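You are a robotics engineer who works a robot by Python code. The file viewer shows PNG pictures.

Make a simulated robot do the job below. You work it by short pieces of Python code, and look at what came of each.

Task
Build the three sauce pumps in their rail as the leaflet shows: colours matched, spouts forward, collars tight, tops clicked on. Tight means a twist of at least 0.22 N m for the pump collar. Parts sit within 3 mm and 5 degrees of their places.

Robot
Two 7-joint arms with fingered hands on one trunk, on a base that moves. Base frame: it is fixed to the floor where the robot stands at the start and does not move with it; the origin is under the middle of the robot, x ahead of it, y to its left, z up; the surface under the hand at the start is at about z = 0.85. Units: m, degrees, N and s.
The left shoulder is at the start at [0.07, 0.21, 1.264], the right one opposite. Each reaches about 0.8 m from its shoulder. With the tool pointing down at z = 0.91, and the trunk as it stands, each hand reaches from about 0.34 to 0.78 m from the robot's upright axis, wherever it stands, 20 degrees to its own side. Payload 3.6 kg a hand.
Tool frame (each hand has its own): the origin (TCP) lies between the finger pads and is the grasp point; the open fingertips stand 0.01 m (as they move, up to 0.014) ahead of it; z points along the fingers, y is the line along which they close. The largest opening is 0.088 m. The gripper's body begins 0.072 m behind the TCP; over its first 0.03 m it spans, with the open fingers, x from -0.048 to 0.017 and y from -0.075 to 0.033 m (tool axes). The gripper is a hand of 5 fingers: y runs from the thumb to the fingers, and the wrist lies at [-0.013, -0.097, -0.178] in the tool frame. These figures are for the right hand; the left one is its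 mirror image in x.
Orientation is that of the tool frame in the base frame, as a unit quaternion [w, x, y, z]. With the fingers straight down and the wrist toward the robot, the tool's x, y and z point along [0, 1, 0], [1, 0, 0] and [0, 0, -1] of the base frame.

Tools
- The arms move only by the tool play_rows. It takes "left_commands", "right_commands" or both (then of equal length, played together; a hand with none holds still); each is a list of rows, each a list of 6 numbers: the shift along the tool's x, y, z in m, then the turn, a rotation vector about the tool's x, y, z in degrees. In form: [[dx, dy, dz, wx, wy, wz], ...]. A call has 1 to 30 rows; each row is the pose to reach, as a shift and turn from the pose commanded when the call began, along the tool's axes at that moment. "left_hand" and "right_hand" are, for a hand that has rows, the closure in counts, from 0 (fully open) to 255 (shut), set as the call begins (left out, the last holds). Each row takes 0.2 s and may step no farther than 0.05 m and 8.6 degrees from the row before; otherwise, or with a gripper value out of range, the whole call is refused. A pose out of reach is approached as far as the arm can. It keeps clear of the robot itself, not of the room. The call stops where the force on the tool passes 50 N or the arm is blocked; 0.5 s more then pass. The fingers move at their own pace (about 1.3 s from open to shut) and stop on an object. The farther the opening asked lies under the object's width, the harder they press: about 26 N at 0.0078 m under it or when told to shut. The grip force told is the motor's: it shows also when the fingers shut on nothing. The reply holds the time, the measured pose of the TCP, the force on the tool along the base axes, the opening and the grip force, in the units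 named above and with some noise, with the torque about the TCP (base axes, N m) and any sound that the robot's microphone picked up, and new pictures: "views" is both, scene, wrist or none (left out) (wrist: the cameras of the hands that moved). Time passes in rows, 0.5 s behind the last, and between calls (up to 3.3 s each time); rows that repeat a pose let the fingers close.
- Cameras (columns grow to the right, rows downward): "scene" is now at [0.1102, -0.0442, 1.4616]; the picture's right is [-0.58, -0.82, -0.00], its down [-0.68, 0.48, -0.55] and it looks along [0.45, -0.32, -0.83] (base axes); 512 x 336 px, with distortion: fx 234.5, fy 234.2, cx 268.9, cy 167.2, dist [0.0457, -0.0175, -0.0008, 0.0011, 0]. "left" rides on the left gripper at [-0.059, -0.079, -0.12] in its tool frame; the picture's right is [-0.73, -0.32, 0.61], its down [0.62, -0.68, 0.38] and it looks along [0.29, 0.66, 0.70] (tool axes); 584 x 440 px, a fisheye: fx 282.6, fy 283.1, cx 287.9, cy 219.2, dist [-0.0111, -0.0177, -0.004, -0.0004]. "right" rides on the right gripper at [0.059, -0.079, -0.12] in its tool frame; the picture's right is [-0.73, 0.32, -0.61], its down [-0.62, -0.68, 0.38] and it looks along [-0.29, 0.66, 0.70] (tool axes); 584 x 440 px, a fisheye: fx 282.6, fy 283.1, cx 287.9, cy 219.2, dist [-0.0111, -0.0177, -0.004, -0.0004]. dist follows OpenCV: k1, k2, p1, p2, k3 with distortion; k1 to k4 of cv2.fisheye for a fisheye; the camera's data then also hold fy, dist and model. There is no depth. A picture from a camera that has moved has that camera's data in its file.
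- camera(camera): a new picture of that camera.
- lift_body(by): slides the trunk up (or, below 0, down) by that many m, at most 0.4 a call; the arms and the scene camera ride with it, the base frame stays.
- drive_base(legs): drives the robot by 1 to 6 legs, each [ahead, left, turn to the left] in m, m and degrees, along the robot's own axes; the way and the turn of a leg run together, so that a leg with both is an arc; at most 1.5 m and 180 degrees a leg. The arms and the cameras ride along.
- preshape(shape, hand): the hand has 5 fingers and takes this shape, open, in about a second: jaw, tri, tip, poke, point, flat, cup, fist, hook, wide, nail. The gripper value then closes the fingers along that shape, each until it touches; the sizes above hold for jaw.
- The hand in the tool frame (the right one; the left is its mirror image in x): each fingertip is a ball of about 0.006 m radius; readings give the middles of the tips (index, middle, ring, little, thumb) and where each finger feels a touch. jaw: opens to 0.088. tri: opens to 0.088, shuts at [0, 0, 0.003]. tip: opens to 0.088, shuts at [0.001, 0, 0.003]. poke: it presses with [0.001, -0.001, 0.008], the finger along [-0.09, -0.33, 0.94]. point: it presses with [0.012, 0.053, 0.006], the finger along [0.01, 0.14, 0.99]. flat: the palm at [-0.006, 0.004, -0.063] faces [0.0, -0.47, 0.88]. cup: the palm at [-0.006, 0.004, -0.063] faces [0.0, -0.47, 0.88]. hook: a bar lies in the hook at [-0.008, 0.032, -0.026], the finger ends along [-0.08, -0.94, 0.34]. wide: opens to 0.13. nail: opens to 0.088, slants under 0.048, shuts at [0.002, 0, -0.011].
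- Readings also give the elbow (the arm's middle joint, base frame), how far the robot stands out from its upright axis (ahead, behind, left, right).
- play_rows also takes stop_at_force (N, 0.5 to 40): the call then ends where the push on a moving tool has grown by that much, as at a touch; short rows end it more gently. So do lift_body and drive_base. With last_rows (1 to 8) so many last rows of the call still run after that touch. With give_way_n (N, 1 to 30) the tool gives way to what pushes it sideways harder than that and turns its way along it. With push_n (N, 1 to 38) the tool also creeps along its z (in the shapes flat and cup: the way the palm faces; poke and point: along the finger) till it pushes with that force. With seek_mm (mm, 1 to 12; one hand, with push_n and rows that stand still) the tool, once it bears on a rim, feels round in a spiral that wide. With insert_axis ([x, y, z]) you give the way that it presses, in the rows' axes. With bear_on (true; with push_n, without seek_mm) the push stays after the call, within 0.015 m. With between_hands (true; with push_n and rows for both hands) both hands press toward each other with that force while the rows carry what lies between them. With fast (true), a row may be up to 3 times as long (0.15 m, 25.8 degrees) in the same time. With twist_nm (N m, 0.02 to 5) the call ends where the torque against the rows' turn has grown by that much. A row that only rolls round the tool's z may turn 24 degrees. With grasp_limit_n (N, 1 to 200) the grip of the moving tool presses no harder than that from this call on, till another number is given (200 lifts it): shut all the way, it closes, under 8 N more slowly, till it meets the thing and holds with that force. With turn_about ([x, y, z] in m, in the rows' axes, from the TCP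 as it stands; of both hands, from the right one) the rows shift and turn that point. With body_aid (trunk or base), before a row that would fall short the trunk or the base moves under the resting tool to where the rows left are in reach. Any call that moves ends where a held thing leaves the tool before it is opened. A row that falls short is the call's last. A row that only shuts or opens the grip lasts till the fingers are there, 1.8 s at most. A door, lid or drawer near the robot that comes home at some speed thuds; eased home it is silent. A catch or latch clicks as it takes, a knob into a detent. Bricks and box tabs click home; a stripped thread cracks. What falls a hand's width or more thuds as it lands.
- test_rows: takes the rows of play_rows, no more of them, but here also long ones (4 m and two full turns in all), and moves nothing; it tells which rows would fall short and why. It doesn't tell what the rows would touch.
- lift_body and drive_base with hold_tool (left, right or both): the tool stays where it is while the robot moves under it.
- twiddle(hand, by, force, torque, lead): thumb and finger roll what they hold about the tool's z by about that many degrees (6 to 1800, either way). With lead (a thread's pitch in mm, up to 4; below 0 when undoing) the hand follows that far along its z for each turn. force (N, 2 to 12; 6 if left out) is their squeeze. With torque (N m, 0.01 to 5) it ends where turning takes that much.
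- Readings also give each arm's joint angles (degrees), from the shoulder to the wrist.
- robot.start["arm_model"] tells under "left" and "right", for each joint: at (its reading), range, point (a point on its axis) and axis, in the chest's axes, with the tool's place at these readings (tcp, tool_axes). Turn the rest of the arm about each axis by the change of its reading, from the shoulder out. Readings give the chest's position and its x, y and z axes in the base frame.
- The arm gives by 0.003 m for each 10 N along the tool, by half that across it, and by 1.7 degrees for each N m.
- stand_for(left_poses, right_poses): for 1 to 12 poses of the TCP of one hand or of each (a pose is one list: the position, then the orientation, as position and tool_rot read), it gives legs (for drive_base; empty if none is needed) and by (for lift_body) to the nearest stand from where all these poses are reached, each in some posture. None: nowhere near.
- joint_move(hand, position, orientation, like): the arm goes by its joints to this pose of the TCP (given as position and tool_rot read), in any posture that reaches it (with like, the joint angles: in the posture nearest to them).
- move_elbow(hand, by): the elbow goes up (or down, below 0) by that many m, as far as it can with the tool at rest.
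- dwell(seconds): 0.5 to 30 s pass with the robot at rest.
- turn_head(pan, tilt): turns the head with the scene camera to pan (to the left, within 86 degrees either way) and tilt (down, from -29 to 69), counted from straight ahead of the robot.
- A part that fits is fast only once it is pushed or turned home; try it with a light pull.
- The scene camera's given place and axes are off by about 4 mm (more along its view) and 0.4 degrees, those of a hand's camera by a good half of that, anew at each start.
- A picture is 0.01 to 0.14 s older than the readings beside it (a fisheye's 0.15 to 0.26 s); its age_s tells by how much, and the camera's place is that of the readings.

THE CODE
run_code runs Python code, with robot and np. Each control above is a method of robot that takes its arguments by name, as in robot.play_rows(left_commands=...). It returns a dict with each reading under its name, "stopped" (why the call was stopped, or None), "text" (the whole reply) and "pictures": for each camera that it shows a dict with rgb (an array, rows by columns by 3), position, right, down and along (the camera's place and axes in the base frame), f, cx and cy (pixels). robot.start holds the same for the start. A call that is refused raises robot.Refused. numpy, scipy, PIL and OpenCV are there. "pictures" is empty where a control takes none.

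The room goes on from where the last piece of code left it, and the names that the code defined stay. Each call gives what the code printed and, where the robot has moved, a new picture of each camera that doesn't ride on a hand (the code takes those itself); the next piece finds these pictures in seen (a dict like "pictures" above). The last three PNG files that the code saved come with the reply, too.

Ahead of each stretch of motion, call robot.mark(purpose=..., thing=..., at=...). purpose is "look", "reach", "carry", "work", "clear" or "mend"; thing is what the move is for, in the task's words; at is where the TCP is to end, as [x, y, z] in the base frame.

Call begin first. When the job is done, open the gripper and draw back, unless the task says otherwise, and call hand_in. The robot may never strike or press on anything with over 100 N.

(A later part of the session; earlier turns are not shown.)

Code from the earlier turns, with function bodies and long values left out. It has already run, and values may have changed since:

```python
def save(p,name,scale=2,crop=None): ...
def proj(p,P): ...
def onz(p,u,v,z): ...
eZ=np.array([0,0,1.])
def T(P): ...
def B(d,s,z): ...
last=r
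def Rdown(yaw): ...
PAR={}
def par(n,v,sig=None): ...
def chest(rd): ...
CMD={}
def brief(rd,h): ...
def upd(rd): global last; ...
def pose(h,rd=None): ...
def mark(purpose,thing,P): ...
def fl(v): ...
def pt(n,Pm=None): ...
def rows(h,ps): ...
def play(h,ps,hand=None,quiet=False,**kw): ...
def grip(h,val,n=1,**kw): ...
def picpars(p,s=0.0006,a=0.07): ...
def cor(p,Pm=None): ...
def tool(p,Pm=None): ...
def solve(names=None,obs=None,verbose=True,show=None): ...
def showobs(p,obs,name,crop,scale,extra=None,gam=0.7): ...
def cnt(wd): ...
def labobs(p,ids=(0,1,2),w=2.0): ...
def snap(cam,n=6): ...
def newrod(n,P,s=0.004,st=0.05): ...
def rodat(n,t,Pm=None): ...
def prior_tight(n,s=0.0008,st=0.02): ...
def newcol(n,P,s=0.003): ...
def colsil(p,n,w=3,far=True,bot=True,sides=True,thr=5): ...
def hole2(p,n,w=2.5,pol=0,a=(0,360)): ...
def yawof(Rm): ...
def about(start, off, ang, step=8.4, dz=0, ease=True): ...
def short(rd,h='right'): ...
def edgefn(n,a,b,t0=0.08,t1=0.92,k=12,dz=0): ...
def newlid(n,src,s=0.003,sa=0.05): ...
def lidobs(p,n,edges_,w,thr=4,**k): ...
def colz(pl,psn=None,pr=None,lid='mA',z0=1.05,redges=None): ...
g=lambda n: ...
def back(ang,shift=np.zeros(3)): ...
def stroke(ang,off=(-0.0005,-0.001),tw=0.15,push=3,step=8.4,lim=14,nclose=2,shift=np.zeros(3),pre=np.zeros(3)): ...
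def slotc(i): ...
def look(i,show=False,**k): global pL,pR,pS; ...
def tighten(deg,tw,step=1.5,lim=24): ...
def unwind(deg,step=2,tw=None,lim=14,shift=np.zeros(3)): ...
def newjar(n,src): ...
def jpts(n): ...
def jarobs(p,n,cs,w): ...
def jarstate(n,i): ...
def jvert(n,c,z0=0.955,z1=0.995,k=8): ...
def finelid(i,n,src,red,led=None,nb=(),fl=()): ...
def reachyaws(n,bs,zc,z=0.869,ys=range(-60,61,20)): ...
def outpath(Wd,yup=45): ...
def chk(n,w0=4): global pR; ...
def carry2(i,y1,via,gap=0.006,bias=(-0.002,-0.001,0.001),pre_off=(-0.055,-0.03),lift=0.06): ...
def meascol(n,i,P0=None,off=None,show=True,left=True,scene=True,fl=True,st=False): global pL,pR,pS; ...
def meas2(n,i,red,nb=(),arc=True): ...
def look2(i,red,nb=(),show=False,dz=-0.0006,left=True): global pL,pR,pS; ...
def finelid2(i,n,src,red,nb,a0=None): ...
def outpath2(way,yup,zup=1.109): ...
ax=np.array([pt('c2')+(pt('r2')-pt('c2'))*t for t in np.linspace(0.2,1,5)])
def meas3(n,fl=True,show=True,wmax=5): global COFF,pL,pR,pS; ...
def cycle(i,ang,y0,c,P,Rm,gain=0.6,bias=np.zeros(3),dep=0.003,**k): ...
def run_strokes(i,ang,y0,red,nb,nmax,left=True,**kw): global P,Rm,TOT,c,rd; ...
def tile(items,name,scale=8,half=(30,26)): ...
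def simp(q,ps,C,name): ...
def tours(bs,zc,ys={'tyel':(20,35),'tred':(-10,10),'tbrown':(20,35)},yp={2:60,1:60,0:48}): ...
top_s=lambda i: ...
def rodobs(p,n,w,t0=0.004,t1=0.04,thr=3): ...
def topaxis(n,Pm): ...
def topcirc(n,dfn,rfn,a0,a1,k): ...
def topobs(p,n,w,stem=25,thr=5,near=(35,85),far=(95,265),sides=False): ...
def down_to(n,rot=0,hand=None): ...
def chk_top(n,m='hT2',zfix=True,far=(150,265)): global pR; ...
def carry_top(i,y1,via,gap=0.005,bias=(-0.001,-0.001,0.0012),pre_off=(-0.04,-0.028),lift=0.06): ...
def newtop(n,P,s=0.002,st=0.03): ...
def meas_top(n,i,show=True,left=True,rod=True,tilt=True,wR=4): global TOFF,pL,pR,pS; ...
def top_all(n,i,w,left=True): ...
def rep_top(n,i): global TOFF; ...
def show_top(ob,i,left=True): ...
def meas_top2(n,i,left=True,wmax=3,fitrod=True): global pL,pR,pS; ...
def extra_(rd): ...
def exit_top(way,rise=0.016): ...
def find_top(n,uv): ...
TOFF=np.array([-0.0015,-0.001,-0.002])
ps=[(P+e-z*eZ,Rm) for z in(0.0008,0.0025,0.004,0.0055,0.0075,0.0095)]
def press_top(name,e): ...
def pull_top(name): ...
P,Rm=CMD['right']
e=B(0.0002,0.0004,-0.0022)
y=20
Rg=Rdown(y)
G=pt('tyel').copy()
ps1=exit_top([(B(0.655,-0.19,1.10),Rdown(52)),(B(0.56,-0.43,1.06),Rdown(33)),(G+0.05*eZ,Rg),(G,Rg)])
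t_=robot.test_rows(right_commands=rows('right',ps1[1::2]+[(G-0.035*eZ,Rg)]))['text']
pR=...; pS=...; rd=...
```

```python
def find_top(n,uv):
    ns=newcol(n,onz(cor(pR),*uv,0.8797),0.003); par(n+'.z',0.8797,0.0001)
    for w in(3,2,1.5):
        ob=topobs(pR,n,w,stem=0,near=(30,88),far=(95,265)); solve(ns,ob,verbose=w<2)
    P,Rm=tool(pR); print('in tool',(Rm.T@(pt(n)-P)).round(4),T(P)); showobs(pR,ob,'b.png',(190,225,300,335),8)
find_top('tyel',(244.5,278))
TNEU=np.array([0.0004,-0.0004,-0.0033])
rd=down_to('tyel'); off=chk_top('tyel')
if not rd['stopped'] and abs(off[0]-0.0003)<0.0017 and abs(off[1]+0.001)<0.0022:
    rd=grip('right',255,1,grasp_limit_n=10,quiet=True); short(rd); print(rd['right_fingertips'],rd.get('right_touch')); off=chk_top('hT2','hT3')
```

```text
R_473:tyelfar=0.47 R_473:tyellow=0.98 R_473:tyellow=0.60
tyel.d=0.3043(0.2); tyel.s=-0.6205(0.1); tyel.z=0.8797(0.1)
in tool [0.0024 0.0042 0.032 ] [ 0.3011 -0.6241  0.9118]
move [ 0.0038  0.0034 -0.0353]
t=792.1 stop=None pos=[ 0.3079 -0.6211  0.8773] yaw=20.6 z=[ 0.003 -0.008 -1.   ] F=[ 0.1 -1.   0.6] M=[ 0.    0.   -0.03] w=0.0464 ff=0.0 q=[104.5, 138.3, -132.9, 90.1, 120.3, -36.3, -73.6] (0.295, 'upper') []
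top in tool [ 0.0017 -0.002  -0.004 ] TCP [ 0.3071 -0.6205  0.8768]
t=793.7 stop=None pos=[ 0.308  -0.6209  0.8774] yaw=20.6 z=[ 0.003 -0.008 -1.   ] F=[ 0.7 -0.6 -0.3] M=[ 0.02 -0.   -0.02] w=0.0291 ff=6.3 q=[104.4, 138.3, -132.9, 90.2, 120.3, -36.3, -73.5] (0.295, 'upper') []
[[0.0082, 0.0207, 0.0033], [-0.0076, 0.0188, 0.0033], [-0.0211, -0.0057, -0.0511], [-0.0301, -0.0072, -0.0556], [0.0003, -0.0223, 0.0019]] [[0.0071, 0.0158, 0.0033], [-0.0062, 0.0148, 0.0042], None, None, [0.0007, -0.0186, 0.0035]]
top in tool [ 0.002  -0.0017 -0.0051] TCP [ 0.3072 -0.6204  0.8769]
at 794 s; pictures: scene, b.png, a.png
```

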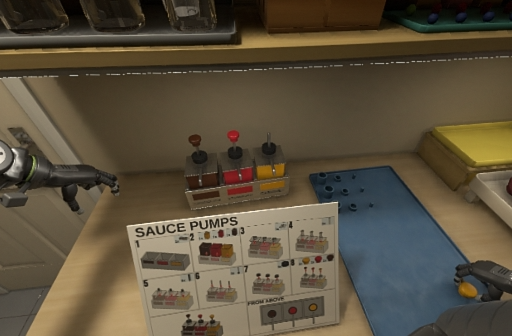

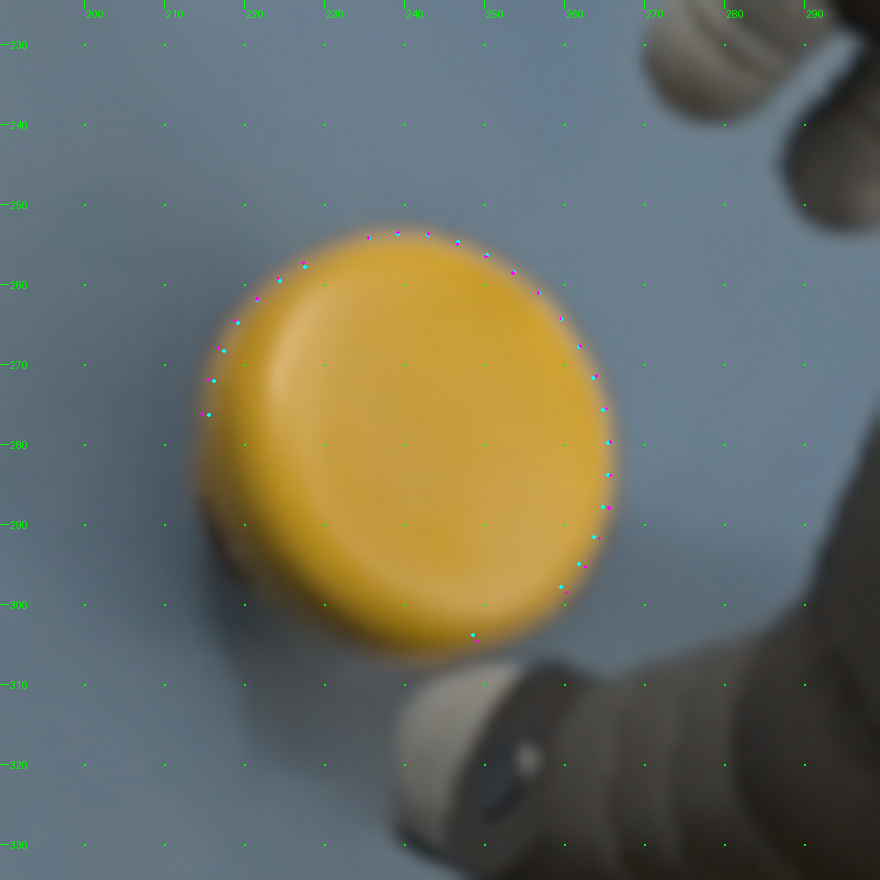

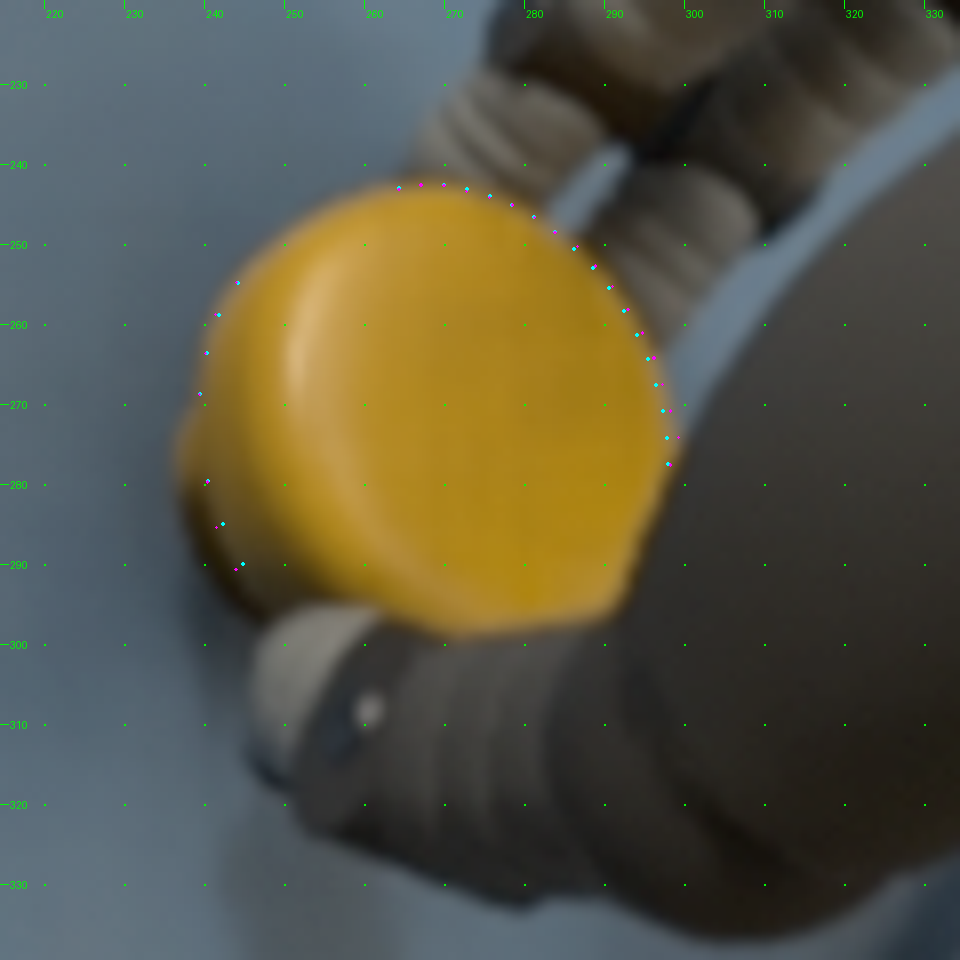

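```python
import inspect
print(brief(last) if False else '')
print(pt('u2'), TOFF)
```

```text
[ 0.6118 -0.4541  1.0917] [-0.0006 -0.0004 -0.0016]
at 794 s; pictures: none, as the robot has not moved
```

```python
TOFF=np.array([0.0005,-0.001,-0.0025])
print(last.keys())
ps=carry_top(2,60,[(0.56,-0.43,1.06,35),(0.66,-0.28,1.10,55)],gap=0.0055,bias=(-0.0005,-0.001,0.0008))
q=np.array(last['right_joints']) if 'right_joints' in last else None
print(q)
for p in ps: print(T(p[0]).round(3), round(yawof(p[1]),1))
```

```text
dict_keys(['stopped', 'text', 't', 'left_position', 'left_tool_rot', 'left_wrist_force', 'left_mean force', 'left_wrist_torque', 'left_width', 'left_finger_force', 'left_shape', 'left_fingertips', 'left_joint angles', 'left_elbow', 'right_position', 'right_tool_rot', 'right_wrist_force', 'right_mean force', 'right_wrist_torque', 'right_width', 'right_finger_force', 'right_shape', 'right_fingertips', 'right_touch', 'right_joint angles', 'right_elbow', "right joints allow a turn about the tool's z of", 'trunk travel left (down, up)', 'robot x, y, heading', 'stands out', 'chest position', 'chest axes', 'head pan, tilt', 'pictures'])
None
[ 0.309 -0.617  0.879] 20.0
[ 0.309 -0.617  0.884] 20.0
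[ 0.309 -0.617  0.891] 20.0
[ 0.309 -0.617  0.908] 20.0
[ 0.313 -0.613  0.932] 20.3
[ 0.335 -0.597  0.949] 21.6
[ 0.361 -0.578  0.962] 23.1
[ 0.386 -0.559  0.975] 24.6
[ 0.412 -0.54   0.987] 26.2
[ 0.438 -0.52   1.   ] 27.7
[ 0.464 -0.501  1.013] 29.3
[ 0.49  -0.482  1.026] 30.8
[ 0.516 -0.462  1.038] 32.4
[ 0.542 -0.443  1.051] 34.0
[ 0.565 -0.421  1.062] 36.3
[ 0.585 -0.393  1.07 ] 39.9
[ 0.604 -0.365  1.077] 43.7
[ 0.622 -0.336  1.085] 47.5
[ 0.641 -0.308  1.092] 51.2
[ 0.66 -0.28  1.1 ] 54.7
[ 0.677 -0.251  1.108] 57.0
[ 0.694 -0.221  1.116] 59.0
[ 0.715 -0.198  1.12 ] 59.9
[ 0.733 -0.185  1.12 ] 60.0
[ 0.741 -0.179  1.119] 60.0
at 794 s; pictures: none, as the robot has not moved
```

```python
q=np.array(last['right_joint angles']); print(q)
simp(q,ps,chest(last),'x')
r=robot.test_rows(right_commands=rows('right',ps)); print(r['text'][:600])
```

```text
[ 104.4  138.3 -132.9   90.2  120.3  -36.3  -73.5]
x 25 err 0.0 end [ 87.  40. -81.  46. 107. -64. -41.] margin [ 66.   8.  14.  35.  44.  17. 100.] min|q6| 31.0 maxstep 9.0 {'shelf': (0.02, 'wrist'), 'leaf': (0.111, 'cam'), 'wall': (0.071, 'fing')}
every row is in reach
right fingertips at the last pose, as now bent (base frame): [[0.62, -0.437, 1.115], [0.629, -0.449, 1.115], [0.617, -0.476, 1.169], [0.622, -0.483, 1.174], [0.592, -0.469, 1.116]]
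at 794 s; pictures: scene
```

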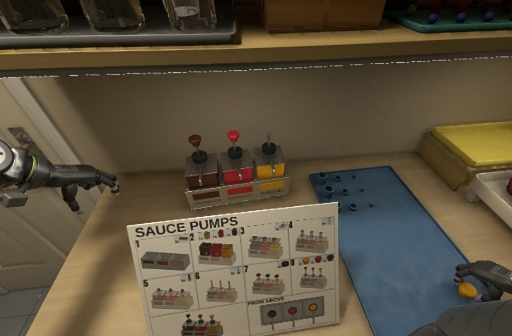

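```python
mark('carry','yellow top to the rod of the yellow pump',ps[-1][0])
rd=play('right',ps); print(rd.get('right_touch'),extra_(rd))
meas_top2('ty',2,left=False,wmax=5)
```

```text
t=799.7 stop=None right pos=[ 0.7397 -0.1793  1.1174] y=[ 0.498  0.867 -0.004] z=[ 0.004 -0.006 -1.   ] F=[0.3 0.2 0.2] M=[-0.02 -0.02 -0.03] w=0.029 ff=7.0
   q [86.6, 41.7, -79.2, 50.2, 104.3, -64.4, -38.4] elbow [ 0.424 -0.372  1.276] chest [-0.0339 -0.0904  1.2864] {'shelf': (0.019, 'wrist'), 'leaf': (0.121, 'upper'), 'wall': (0.072, 'fing')}
    {'right_touch': [[0.006, 0.0155, 0.0044], [-0.0066, 0.0148, 0.0042], None, None, [0.0005, -0.0168, 0.0037]], "right joints allow a turn about the tool's z of": [120.0, -10.0]}
   meas-cmd [-0.0014  0.     -0.0021] [-0.36 -0.21  0.13]
[[0.006, 0.0155, 0.0044], [-0.0066, 0.0148, 0.0042], None, None, [0.0005, -0.0168, 0.0037]] []
top [ 0.7381 -0.1788  1.1208] tilt [ 2.8 -1. ] stem end - rod tip [-0.     -0.0009  0.0044] in tool [ 0.0024 -0.0016 -0.0036] TCP [ 0.741  -0.1786  1.1173] rod [ 0.7393 -0.1783  1.0917] [0.1 0.6]
at 800 s; pictures: scene, a.png, c.png
```

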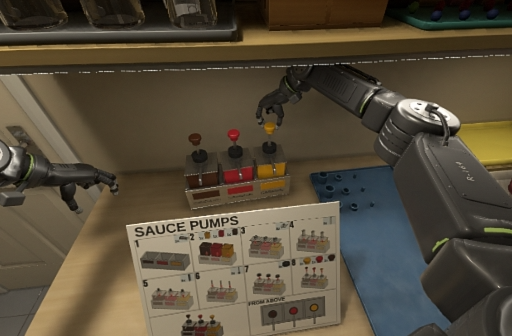

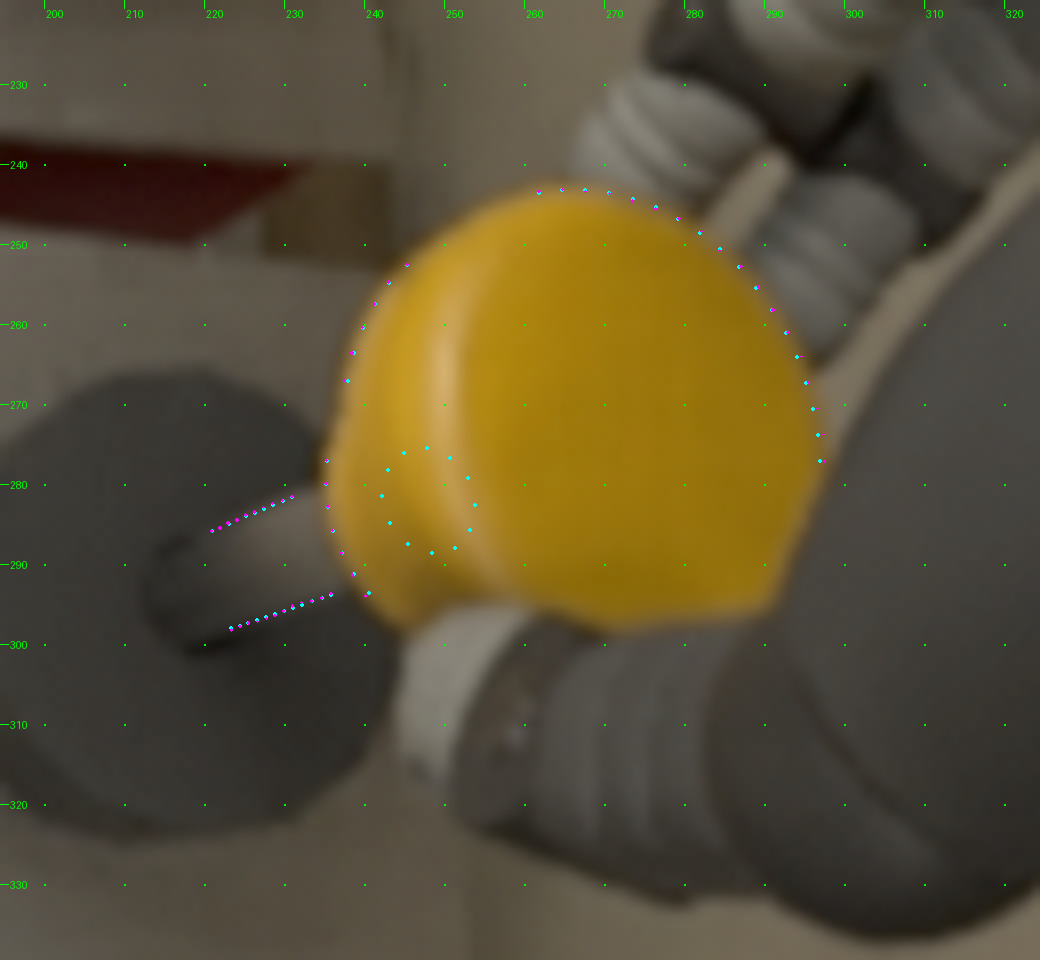

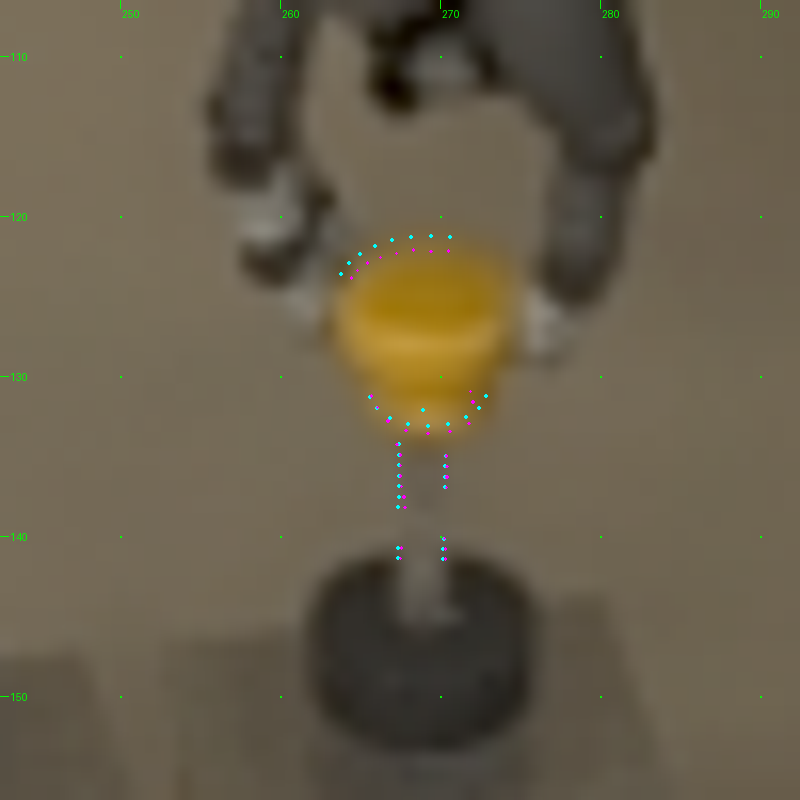

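```python
P,Rm=CMD['right']; e=B(0.0,0.0008,0)
mark('carry','set the yellow top on its rod',P+e-0.0095*eZ)
ps=[(P+e*min(1,(k+1)/2)-z*eZ,Rm) for k,z in enumerate((0.0008,0.0025,0.004,0.0055,0.0075,0.0095))]
rd=play('right',ps,stop_at_force=3); print(extra_(rd))
meas_top2('ty',2,left=False,wmax=3)
```

```text
t=801.0 stop=stopped in row 4 (right hand): the force on the tool changed by as much as was asked; the commanded pose now lies on the row's line, as far along as the tool got right pos=[ 0.7399 -0.1814  1.1181] y=[ 0.498  0.867 -0.   ] z=[ 0.004 -0.002 -1.   ] F=[-1.5  0.2  1.1] M=[-0.01 -0.03  0.03] w=0.0273 ff=8.8
   q [86.4, 41.9, -79.0, 50.5, 104.2, -64.3, -38.3] elbow [ 0.426 -0.372  1.278] chest [-0.0341 -0.0903  1.2864] {'shelf': (0.02, 'wrist'), 'leaf': (0.121, 'upper'), 'wall': (0.072, 'fing')}
    {'right_touch': [[0.0061, 0.0161, 0.0044], [-0.0061, 0.0148, 0.0036], None, None, [0.0004, -0.0177, 0.0025]], "right joints allow a turn about the tool's z of": [120.0, -10.0], 'stopped in row 4 (right hand)': "the force on the tool changed by as much as was asked; the commanded pose now lies on the row's line, as far along as the tool got"}
   meas-cmd [0. 0. 0.] [0. 0. 0.]
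["stopped in row 4 (right hand): the force on the tool changed by as much as was asked; the commanded pose now lies on the row's line, as far along as the tool got"]
top [ 0.737  -0.1797  1.1212] tilt [ 2.  -0.6] stem end - rod tip [-0.0014 -0.0014  0.0048] in tool [ 0.0022 -0.002  -0.004 ] TCP [ 0.7399 -0.1791  1.1172] rod [ 0.7392 -0.1786  1.0917] [-0.1  0.3]
at 801 s; pictures: scene, a.png, c.png
```

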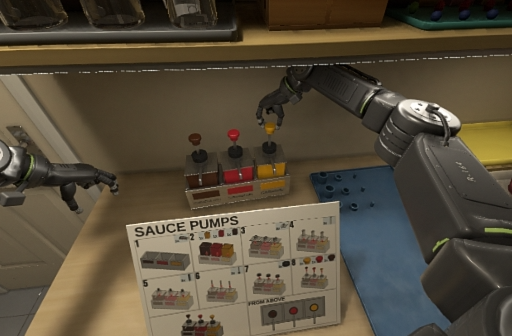

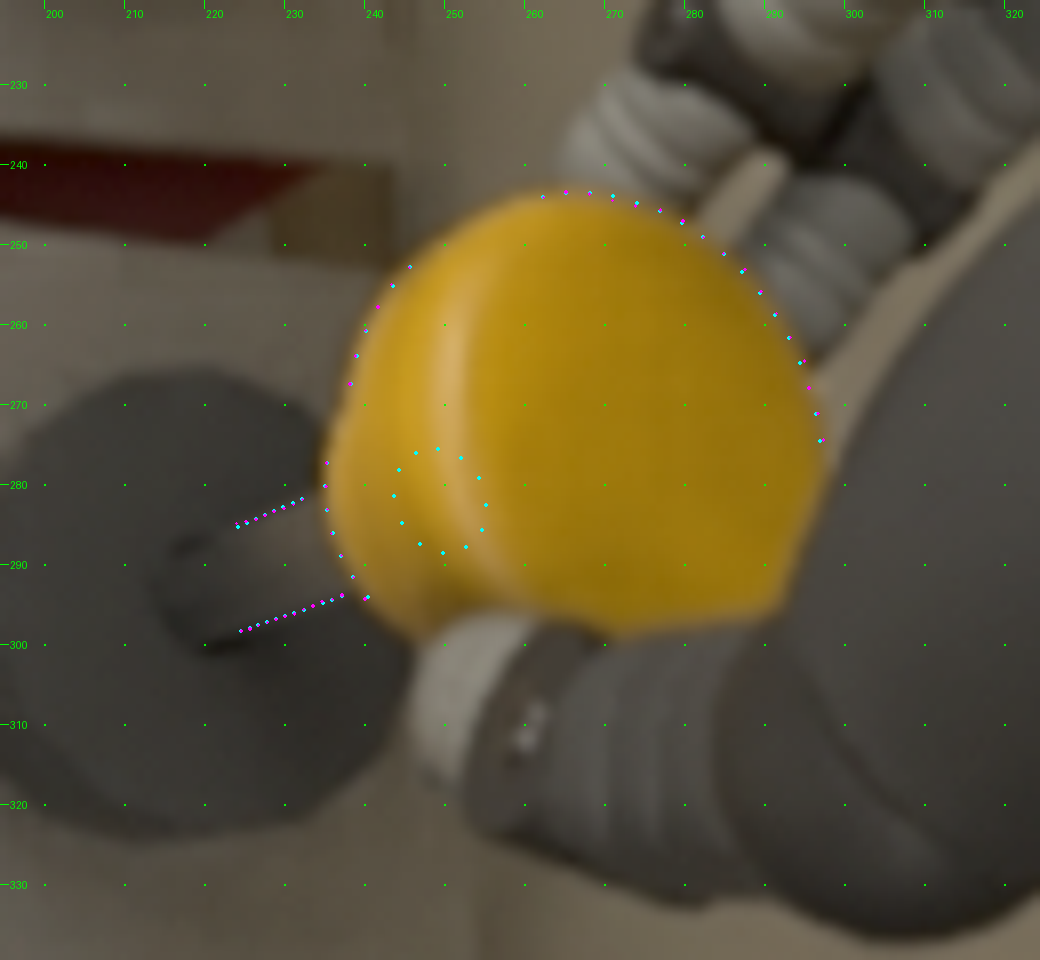

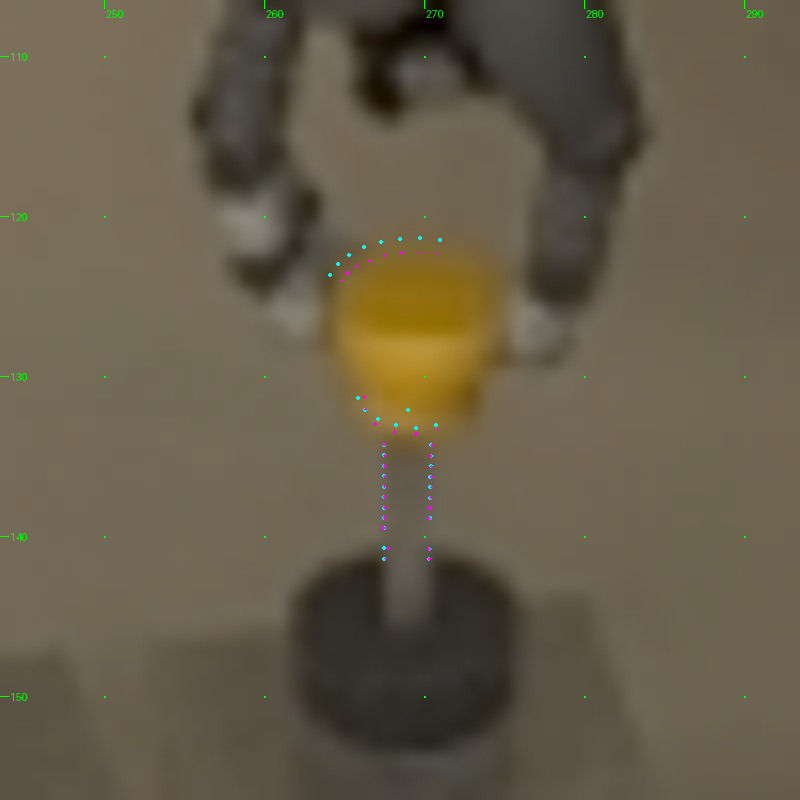

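```python
rd=upd(robot.dwell(seconds=1.0)); print(T(np.array(rd['right_mean force'])).round(2), T(pose('right')[0]).round(4), rd['right_wrist_torque'])
pL=snap('left'); print(proj(pL,pt('u2')), proj(pL,pt('u1')))
from PIL import Image
Image.fromarray(pL['rgb']).resize((1168,880)).save('a.png')
```

```text
[-0.11  0.32  1.44] [ 0.7396 -0.181   1.1178] [0.02, -0.02, -0.02]
[[259.2284  10.7013]] [[239.8511  40.8892]]
at 802 s; pictures: scene, a.png
```

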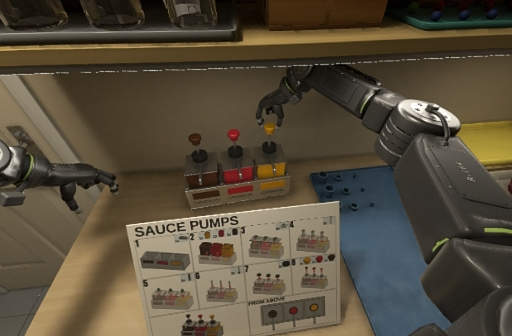

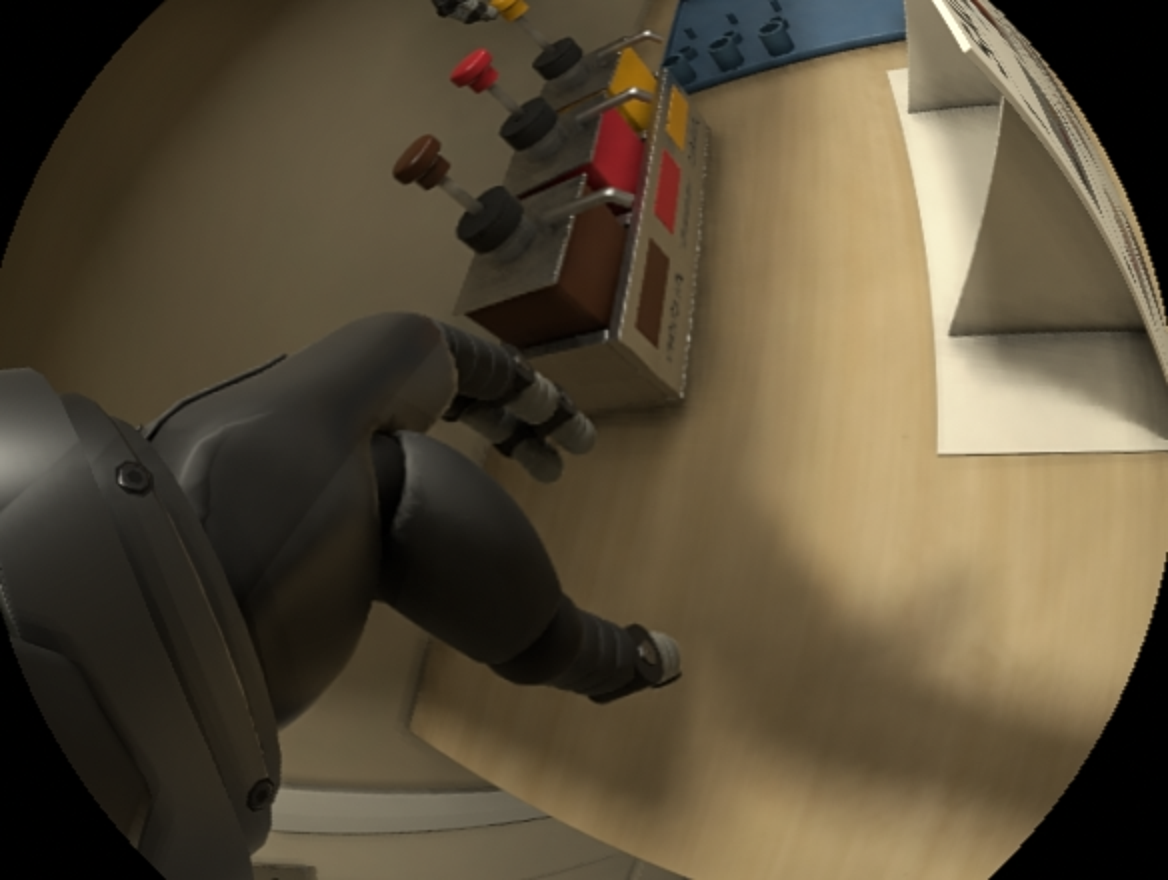

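```python
pLc=cor(pL)
showobs(pL,[],'b.png',(215,0,305,70),11,extra=np.vstack([pt('u2')[None],pt('u1')[None],rodat('ty',PAR['top.h'])[None]]))
save(pL,'c.png',12,(235,0,295,45))
print({k:round(v,4) for k,v in PAR.items() if k.startswith(('top.','u0','u1','u2'))})
print(T(np.array(pL['position'])), T(np.array(pR['position'])), T(np.array(pS['position'])))
```

```text
{'u0.d': 0.7258, 'u0.s': 0.0387, 'u0.z': 1.0916, 'u0.td': -0.0096, 'u0.ts': 0.0149, 'u1.d': 0.7323, 'u1.s': -0.0698, 'u1.z': 1.0917, 'u1.td': 0.0001, 'u1.ts': -0.0115, 'u2.d': 0.7392, 'u2.s': -0.1786, 'u2.z': 1.0917, 'u2.td': -0.0011, 'u2.ts': 0.0057, 'top.R': 0.0171, 'top.t': 0.009, 'top.rs': 0.0112, 'top.h': 0.0248}
[0.4474 0.2673 1.1934] [ 0.6477 -0.2188  1.2374] [ 0.136  -0.0925  1.5031]
at 802 s; pictures: b.png, c.png
```

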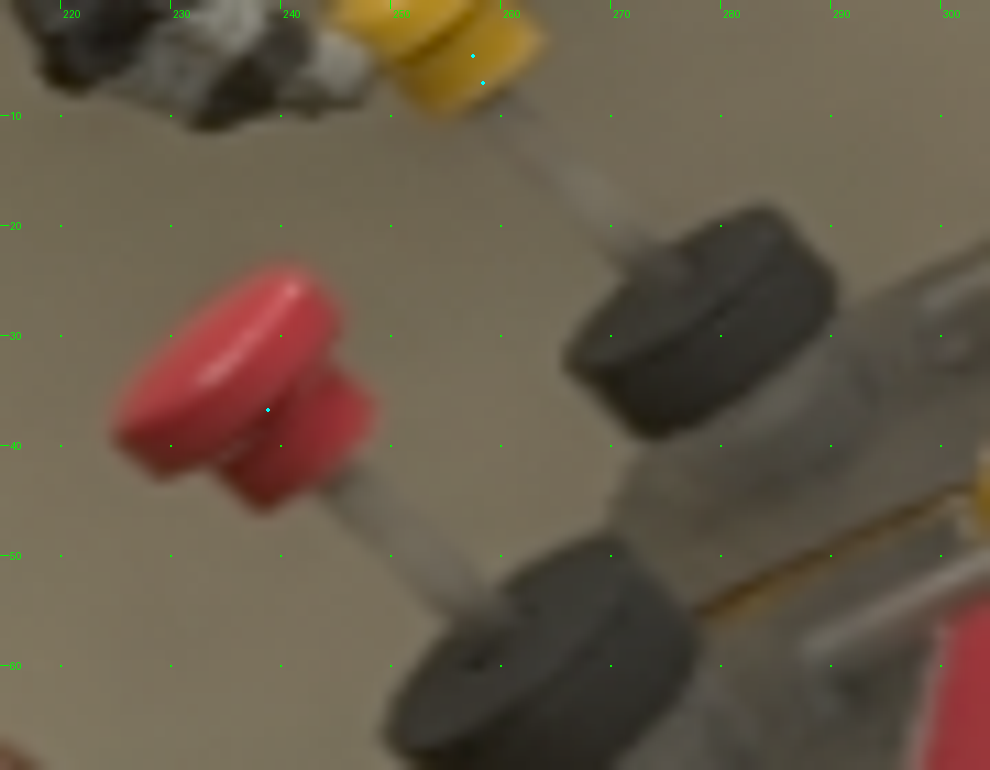

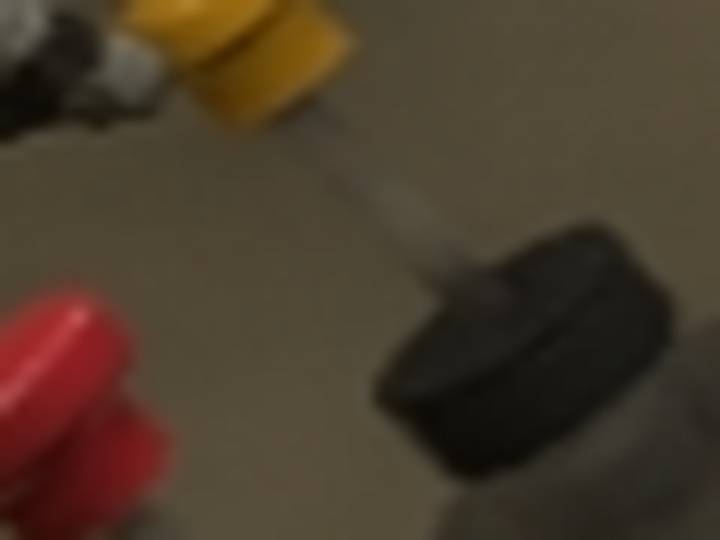

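```python
pR=snap('right'); pL=snap('left'); pS=snap('scene'); i=2; n='ty'; u='u2'
for w in(2.5,1.5):
    lo=lidobs(pR,'m%d'%i,[('FL','FR',0.03,0.4),('FL','FR',0.6,0.97),('FL','BL',0.05,0.9),('FR','BR',0.05,0.9)],w+1)
    ob0=[o for o in labobs(pS,w=1.5)+labobs(pL,w=1.5)+lo if len(o[2])]; solve(picpars(pR)+picpars(pS)+picpars(pL),ob0,verbose=False)
P,Rm=tool(pR); ns=newrod(n,P+Rm@TOFF,0.003,0.04); prior_tight(u,0.001,0.02); us=[u+'.d',u+'.s',u+'.td',u+'.ts']
for w in(3,2,1.5):
    ob,ro=top_all(n,i,w,False)
    ob+=topobs(pL,n,min(w,2.5),stem=80,near=None,far=None,sides=(0.015,0.023)); ro+=rodobs(pL,u,1.5,0.006,0.035)
    solve(ns+us+picpars(pR)+picpars(pL),ob+ro+lo+labobs(pL,w=1.5),verbose=False)
rep_top(n,i); show_top(ob+ro,i,True)
```

```text
top [ 0.7381 -0.178   1.1188] tilt [ 1.8 -1.5] stem end - rod tip [ 0.0005 -0.0005  0.0024] in tool [ 0.0018 -0.0004 -0.0023] TCP [ 0.74   -0.1786  1.1165] rod [ 0.7385 -0.1781  1.0917] [-0.9 -0.4]
at 802 s; pictures: a.png, b.png, c.png
```

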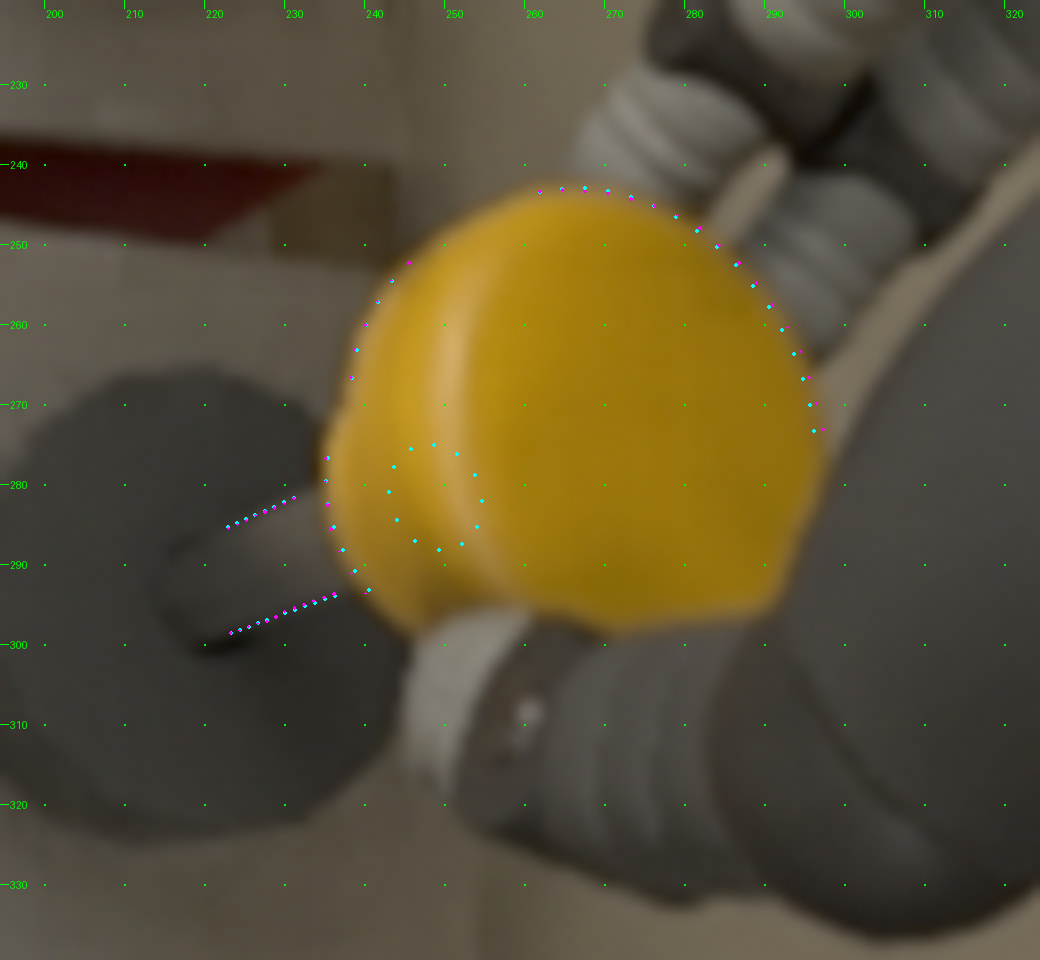

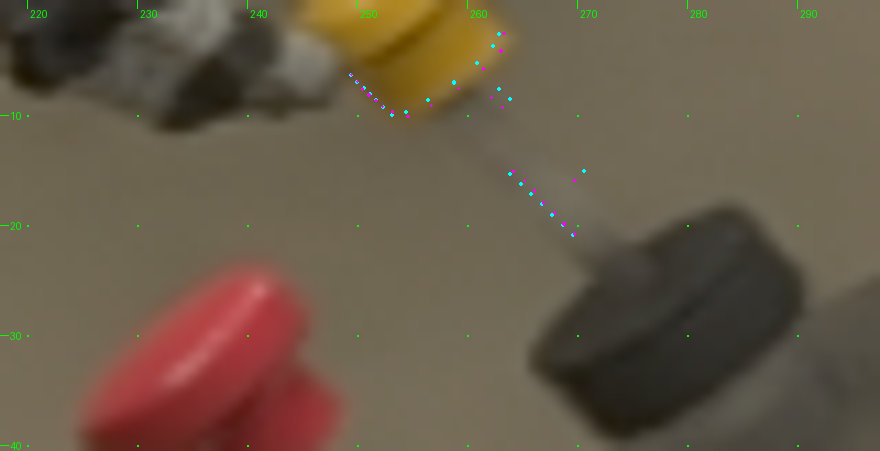

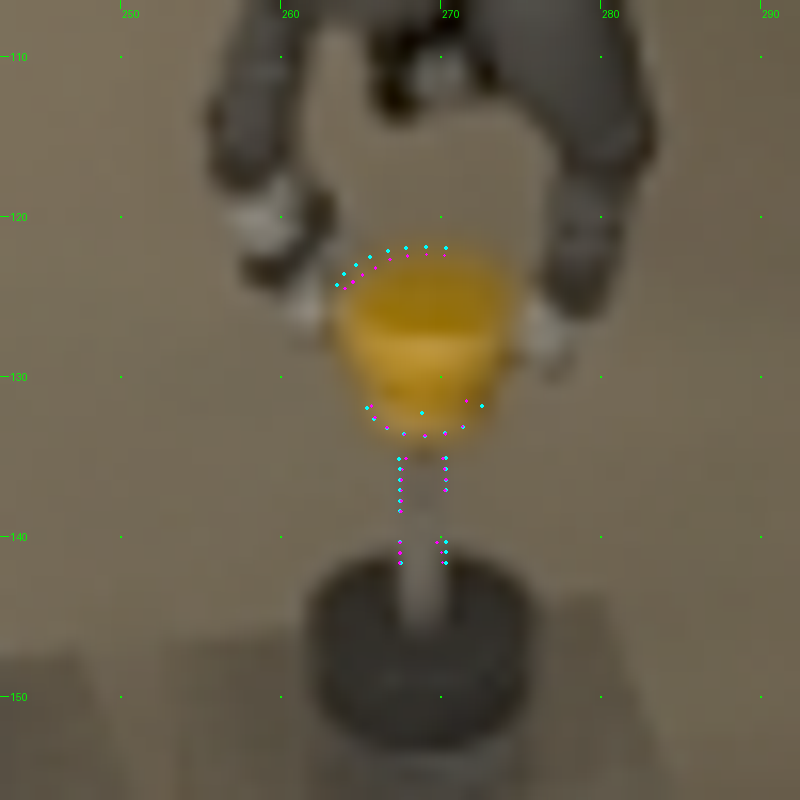

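```python
import cv2
from scipy.ndimage import map_coordinates
def avgpic(cam,n=10):
    ps_=[snap(cam) for _ in range(n)]; p=ps_[0]; im=np.mean([x['rgb'].astype(float) for x in ps_],0); return p,im,np.std([x['rgb'].astype(float) for x in ps_],0).mean()
def ortho(p,im,C,hw=0.022,z0=-0.065,z1=0.03,res=0.0001):
    cam=np.array(p['position']); v=C-cam; v[2]=0; v/=np.linalg.norm(v); r=np.cross(v,eZ)
    a=np.arange(-hw,hw,res); z=np.arange(z1,z0,-res); A,Z=np.meshgrid(a,z)
    uv=proj(p,(C+A[...,None]*r+Z[...,None]*eZ).reshape(-1,3))
    o=np.stack([map_coordinates(im[...,k],[uv[:,1],uv[:,0]],order=3,mode='constant').reshape(A.shape) for k in range(3)],-1)
    return o,a,z,r
pLa,imL,sd=avgpic('left'); print(sd); pSa,imS,sd=avgpic('scene'); print(sd)
pLc=cor(pL); pSc=cor(pS)
outs=[]
for p_,im in((pLc,imL),(pSc,imS)):
    for u_ in('u2','u1'):
        o,a,z,r=ortho(p_,im,pt(u_)); print(u_,T(r).round(2)); o=np.clip(o*1.8,0,255).astype(np.uint8)
        for x in range(20,440,50): o[::10,x]=(0,255,0)
        o[300,::10]=(0,255,255)
        outs.append(o)
Image.fromarray(np.hstack(outs)).save('a.png')
```

```text
Traceback (most recent call last):
  File "code63", line 10, in snap
    p=avgpic(cam,n); NP[0]+=1; p['stand']=STAND[0]; p['rd']=last; p['cmd']=CMD.get(cam); reg(cam[0].upper()+'_'+str(NP[0]),p,cam); picpars(p); setprior(p); return p
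  File "code281", line 4, in avgpic
    ps_=[snap(cam) for _ in range(n)]; p=ps_[0]; im=np.mean([x['rgb'].astype(float) for x in ps_],0); return p,im,np.std([x['rgb'].astype(float) for x in ps_],0).mean()
         ~~~~^^^^^
  File "code63", line 10, in snap
    p=avgpic(cam,n); NP[0]+=1; p['stand']=STAND[0]; p['rd']=last; p['cmd']=CMD.get(cam); reg(cam[0].upper()+'_'+str(NP[0]),p,cam); picpars(p); setprior(p); return p
  File "code281", line 4, in avgpic
    ps_=[snap(cam) for _ in range(n)]; p=ps_[0]; im=np.mean([x['rgb'].astype(float) for x in ps_],0); return p,im,np.std([x['rgb'].astype(float) for x in ps_],0).mean()
         ~~~~^^^^^
RecursionError: maximum recursion depth exceeded
at 802 s; pictures: none, as the robot has not moved
```

```python
import linecache
exec(''.join(linecache.cache['code2'][2][1:7]))
pL2=avgpic('left',16); pS2=avgpic('scene',16)
pLc=cor(pL); pSc=cor(pS)
outs=[]; OO={}
for nm,p_,im in(('L',pLc,pL2['rgb'].astype(float)),('S',pSc,pS2['rgb'].astype(float))):
    for u_ in('u2','u1'):
        o,a,z,r=ortho(p_,im,pt(u_)); OO[nm,u_]=(o,a,z); print(u_,T(r).round(2)); o=np.clip(o*1.8,0,255).astype(np.uint8)
        for x in range(20,440,50): o[::10,x]=(0,255,0)
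        o[300,::10]=(0,255,255)
        outs.append(o)
Image.fromarray(np.hstack(outs)).save('a.png')
```

```text
u2 [-0.84 -0.54  0.  ]
u1 [-0.77 -0.64  0.  ]
u2 [-0.14 -0.99  0.  ]
u1 [ 0.04 -1.    0.  ]
at 802 s; pictures: a.png
```

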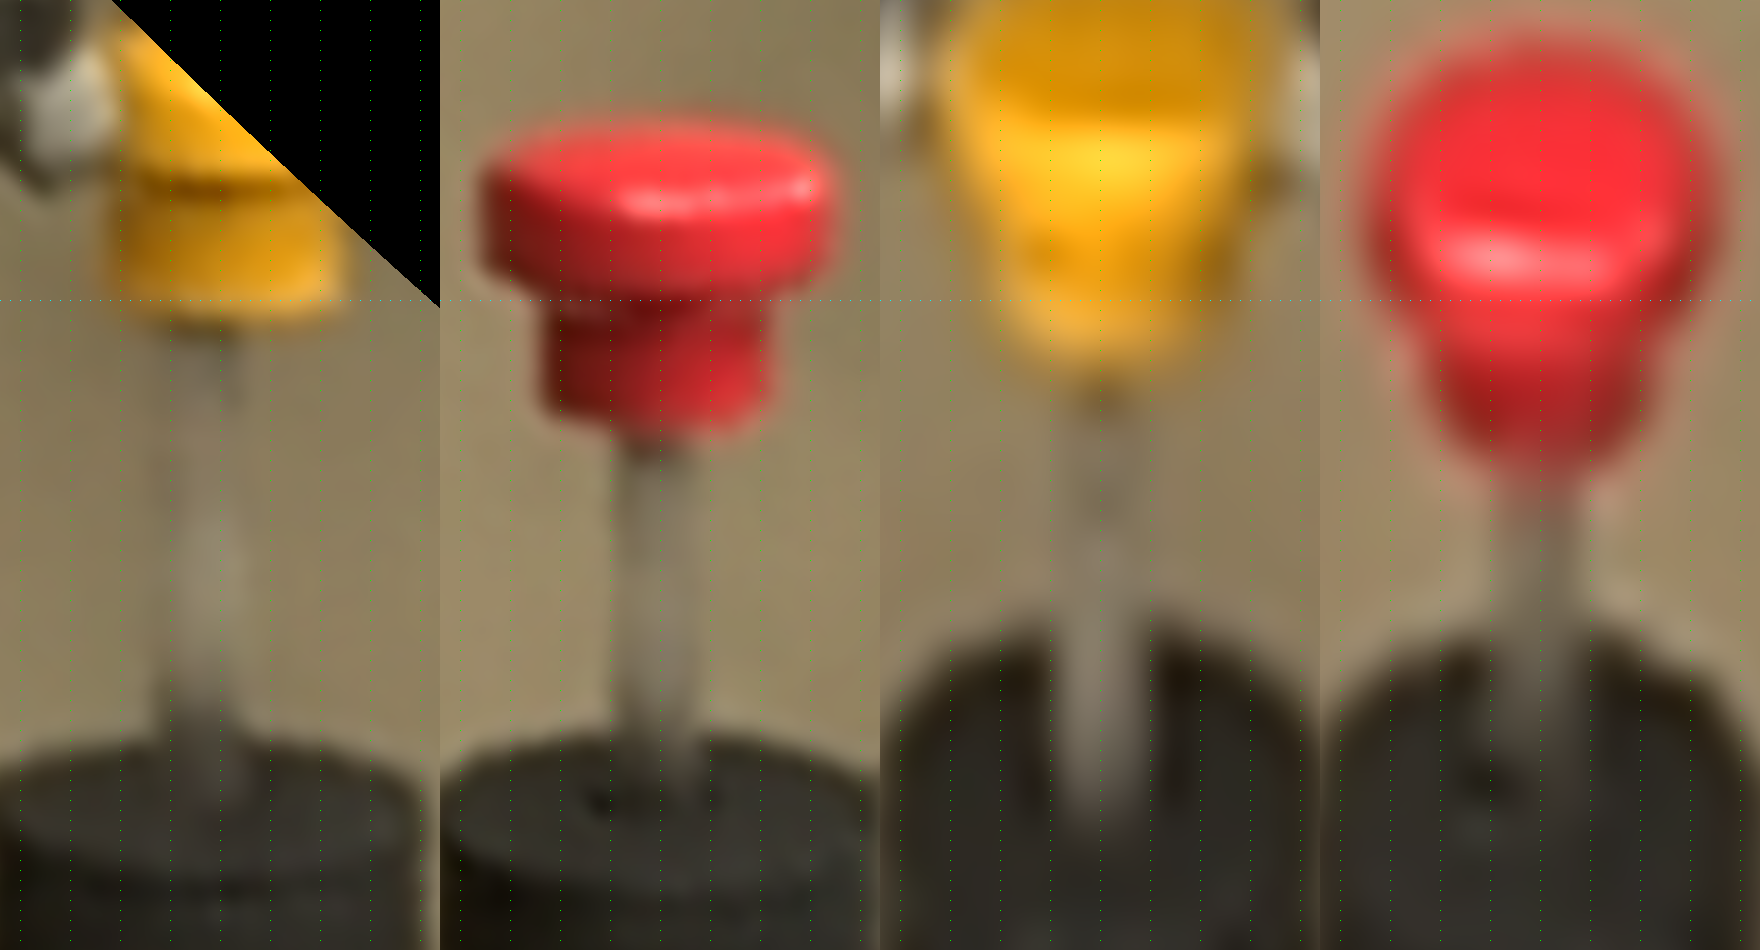

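```python
import matplotlib; matplotlib.use('Agg'); import matplotlib.pyplot as plt
fig,ax=plt.subplots(2,2,figsize=(14,9))
for j,nm in enumerate('LS'):
    for k,u_ in enumerate(('u2','u1')):
        o,a,z=OO[nm,u_]; A=ax[j,k]
        zs={('L','u2'):(0.0,0.005),('L','u1'):(-0.009,-0.003),('S','u2'):(0.0,0.004),('S','u1'):(-0.011,-0.008)}[nm,u_]
        m=(z>zs[0])&(z<zs[1]); pr=o[m].mean(0); ch=(pr[:,0]-pr[:,2])/(pr.sum(1)+1)
        A.plot(a*1e3,ch*150,'r',label='stem chroma')
        for z0,z1 in((-0.018,-0.006),(-0.03,-0.018),(-0.042,-0.032)):
            m=(z>z0)&(z<z1); pr=o[m].mean(0); A.plot(a*1e3,(pr[:,0]-pr[:,2])/(pr.sum(1)+1)*400,label='rod chroma %g'%z0); A.plot(a*1e3,pr.mean(1),':')
        A.set_title(nm+u_); A.grid(); A.set_xticks(range(-20,21,2))
plt.tight_layout(); plt.savefig('a.png')
```

```text
Traceback (most recent call last):
  File "code284", line 1, in <module>
    import matplotlib; matplotlib.use('Agg'); import matplotlib.pyplot as plt
    ^^^^^^^^^^^^^^^^^
ModuleNotFoundError: No module named 'matplotlib'
at 802 s; pictures: none, as the robot has not moved
```

```python
def halfw(a,v):
    b=np.median(np.r_[v[:15],v[-15:]]); i0=np.argmax(np.abs(v-b)*(np.abs(a)<0.008)); h=(v[i0]+b)/2
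    s=np.sign(v[i0]-b); l=i0; r_=i0
    while l>0 and s*(v[l]-h)>0: l-=1
    while r_<len(v)-1 and s*(v[r_]-h)>0: r_+=1
    return np.round([a[l]*1e3,a[r_]*1e3,(a[l]+a[r_])*500],2)
for nm in 'LS':
    for u_ in ('u2','u1'):
        o,a,z=OO[nm,u_]
        zs={('L','u2'):(0.0,0.004),('L','u1'):(-0.009,-0.004),('S','u2'):(-0.003,0.002),('S','u1'):(-0.014,-0.009)}[nm,u_]
        k=np.abs(a)<0.017
        m=(z>zs[0])&(z<zs[1]); pr=o[m].mean(0); print(nm,u_,'stem',halfw(a[k],(pr[:,0]-pr[:,2]*1.4)[k]),halfw(a[k],pr[k,2]),end=' rod ')
        k=np.abs(a)<0.012
        for z0,z1 in((-0.016,-0.008),(-0.028,-0.018),(-0.038,-0.028)):
            m=(z>z0)&(z<z1); pr=o[m].mean(0); print(halfw(a[k],((pr[:,0]-pr[:,2])/(pr.sum(1)+1))[k]),end='')
        print()
```

```text
L u2 stem [-9.5  11.4   0.95] [-11.4    8.3   -1.55] rod [-4.2   2.5  -0.85][-4.7  2.5 -1.1][-4.5  3.1 -0.7]
L u1 stem [-10.    11.1    0.55] [-12.     9.9   -1.05] rod [-5.7  8.1  1.2][-2.3  4.3  1. ][-2.8   3.7   0.45]
S u2 stem [-8.8  10.7   0.95] [-6.6 13.6  3.5] rod [-3.6   4.9   0.65][-6.5   6.   -0.25][-4.2   4.3   0.05]
S u1 stem [-10.3   9.9  -0.2] [-10.   10.4   0.2] rod [-8.5  8.3 -0.1][-4.3   3.4  -0.45][-3.7  3.1 -0.3]
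at 802 s; pictures: none, as the robot has not moved
```

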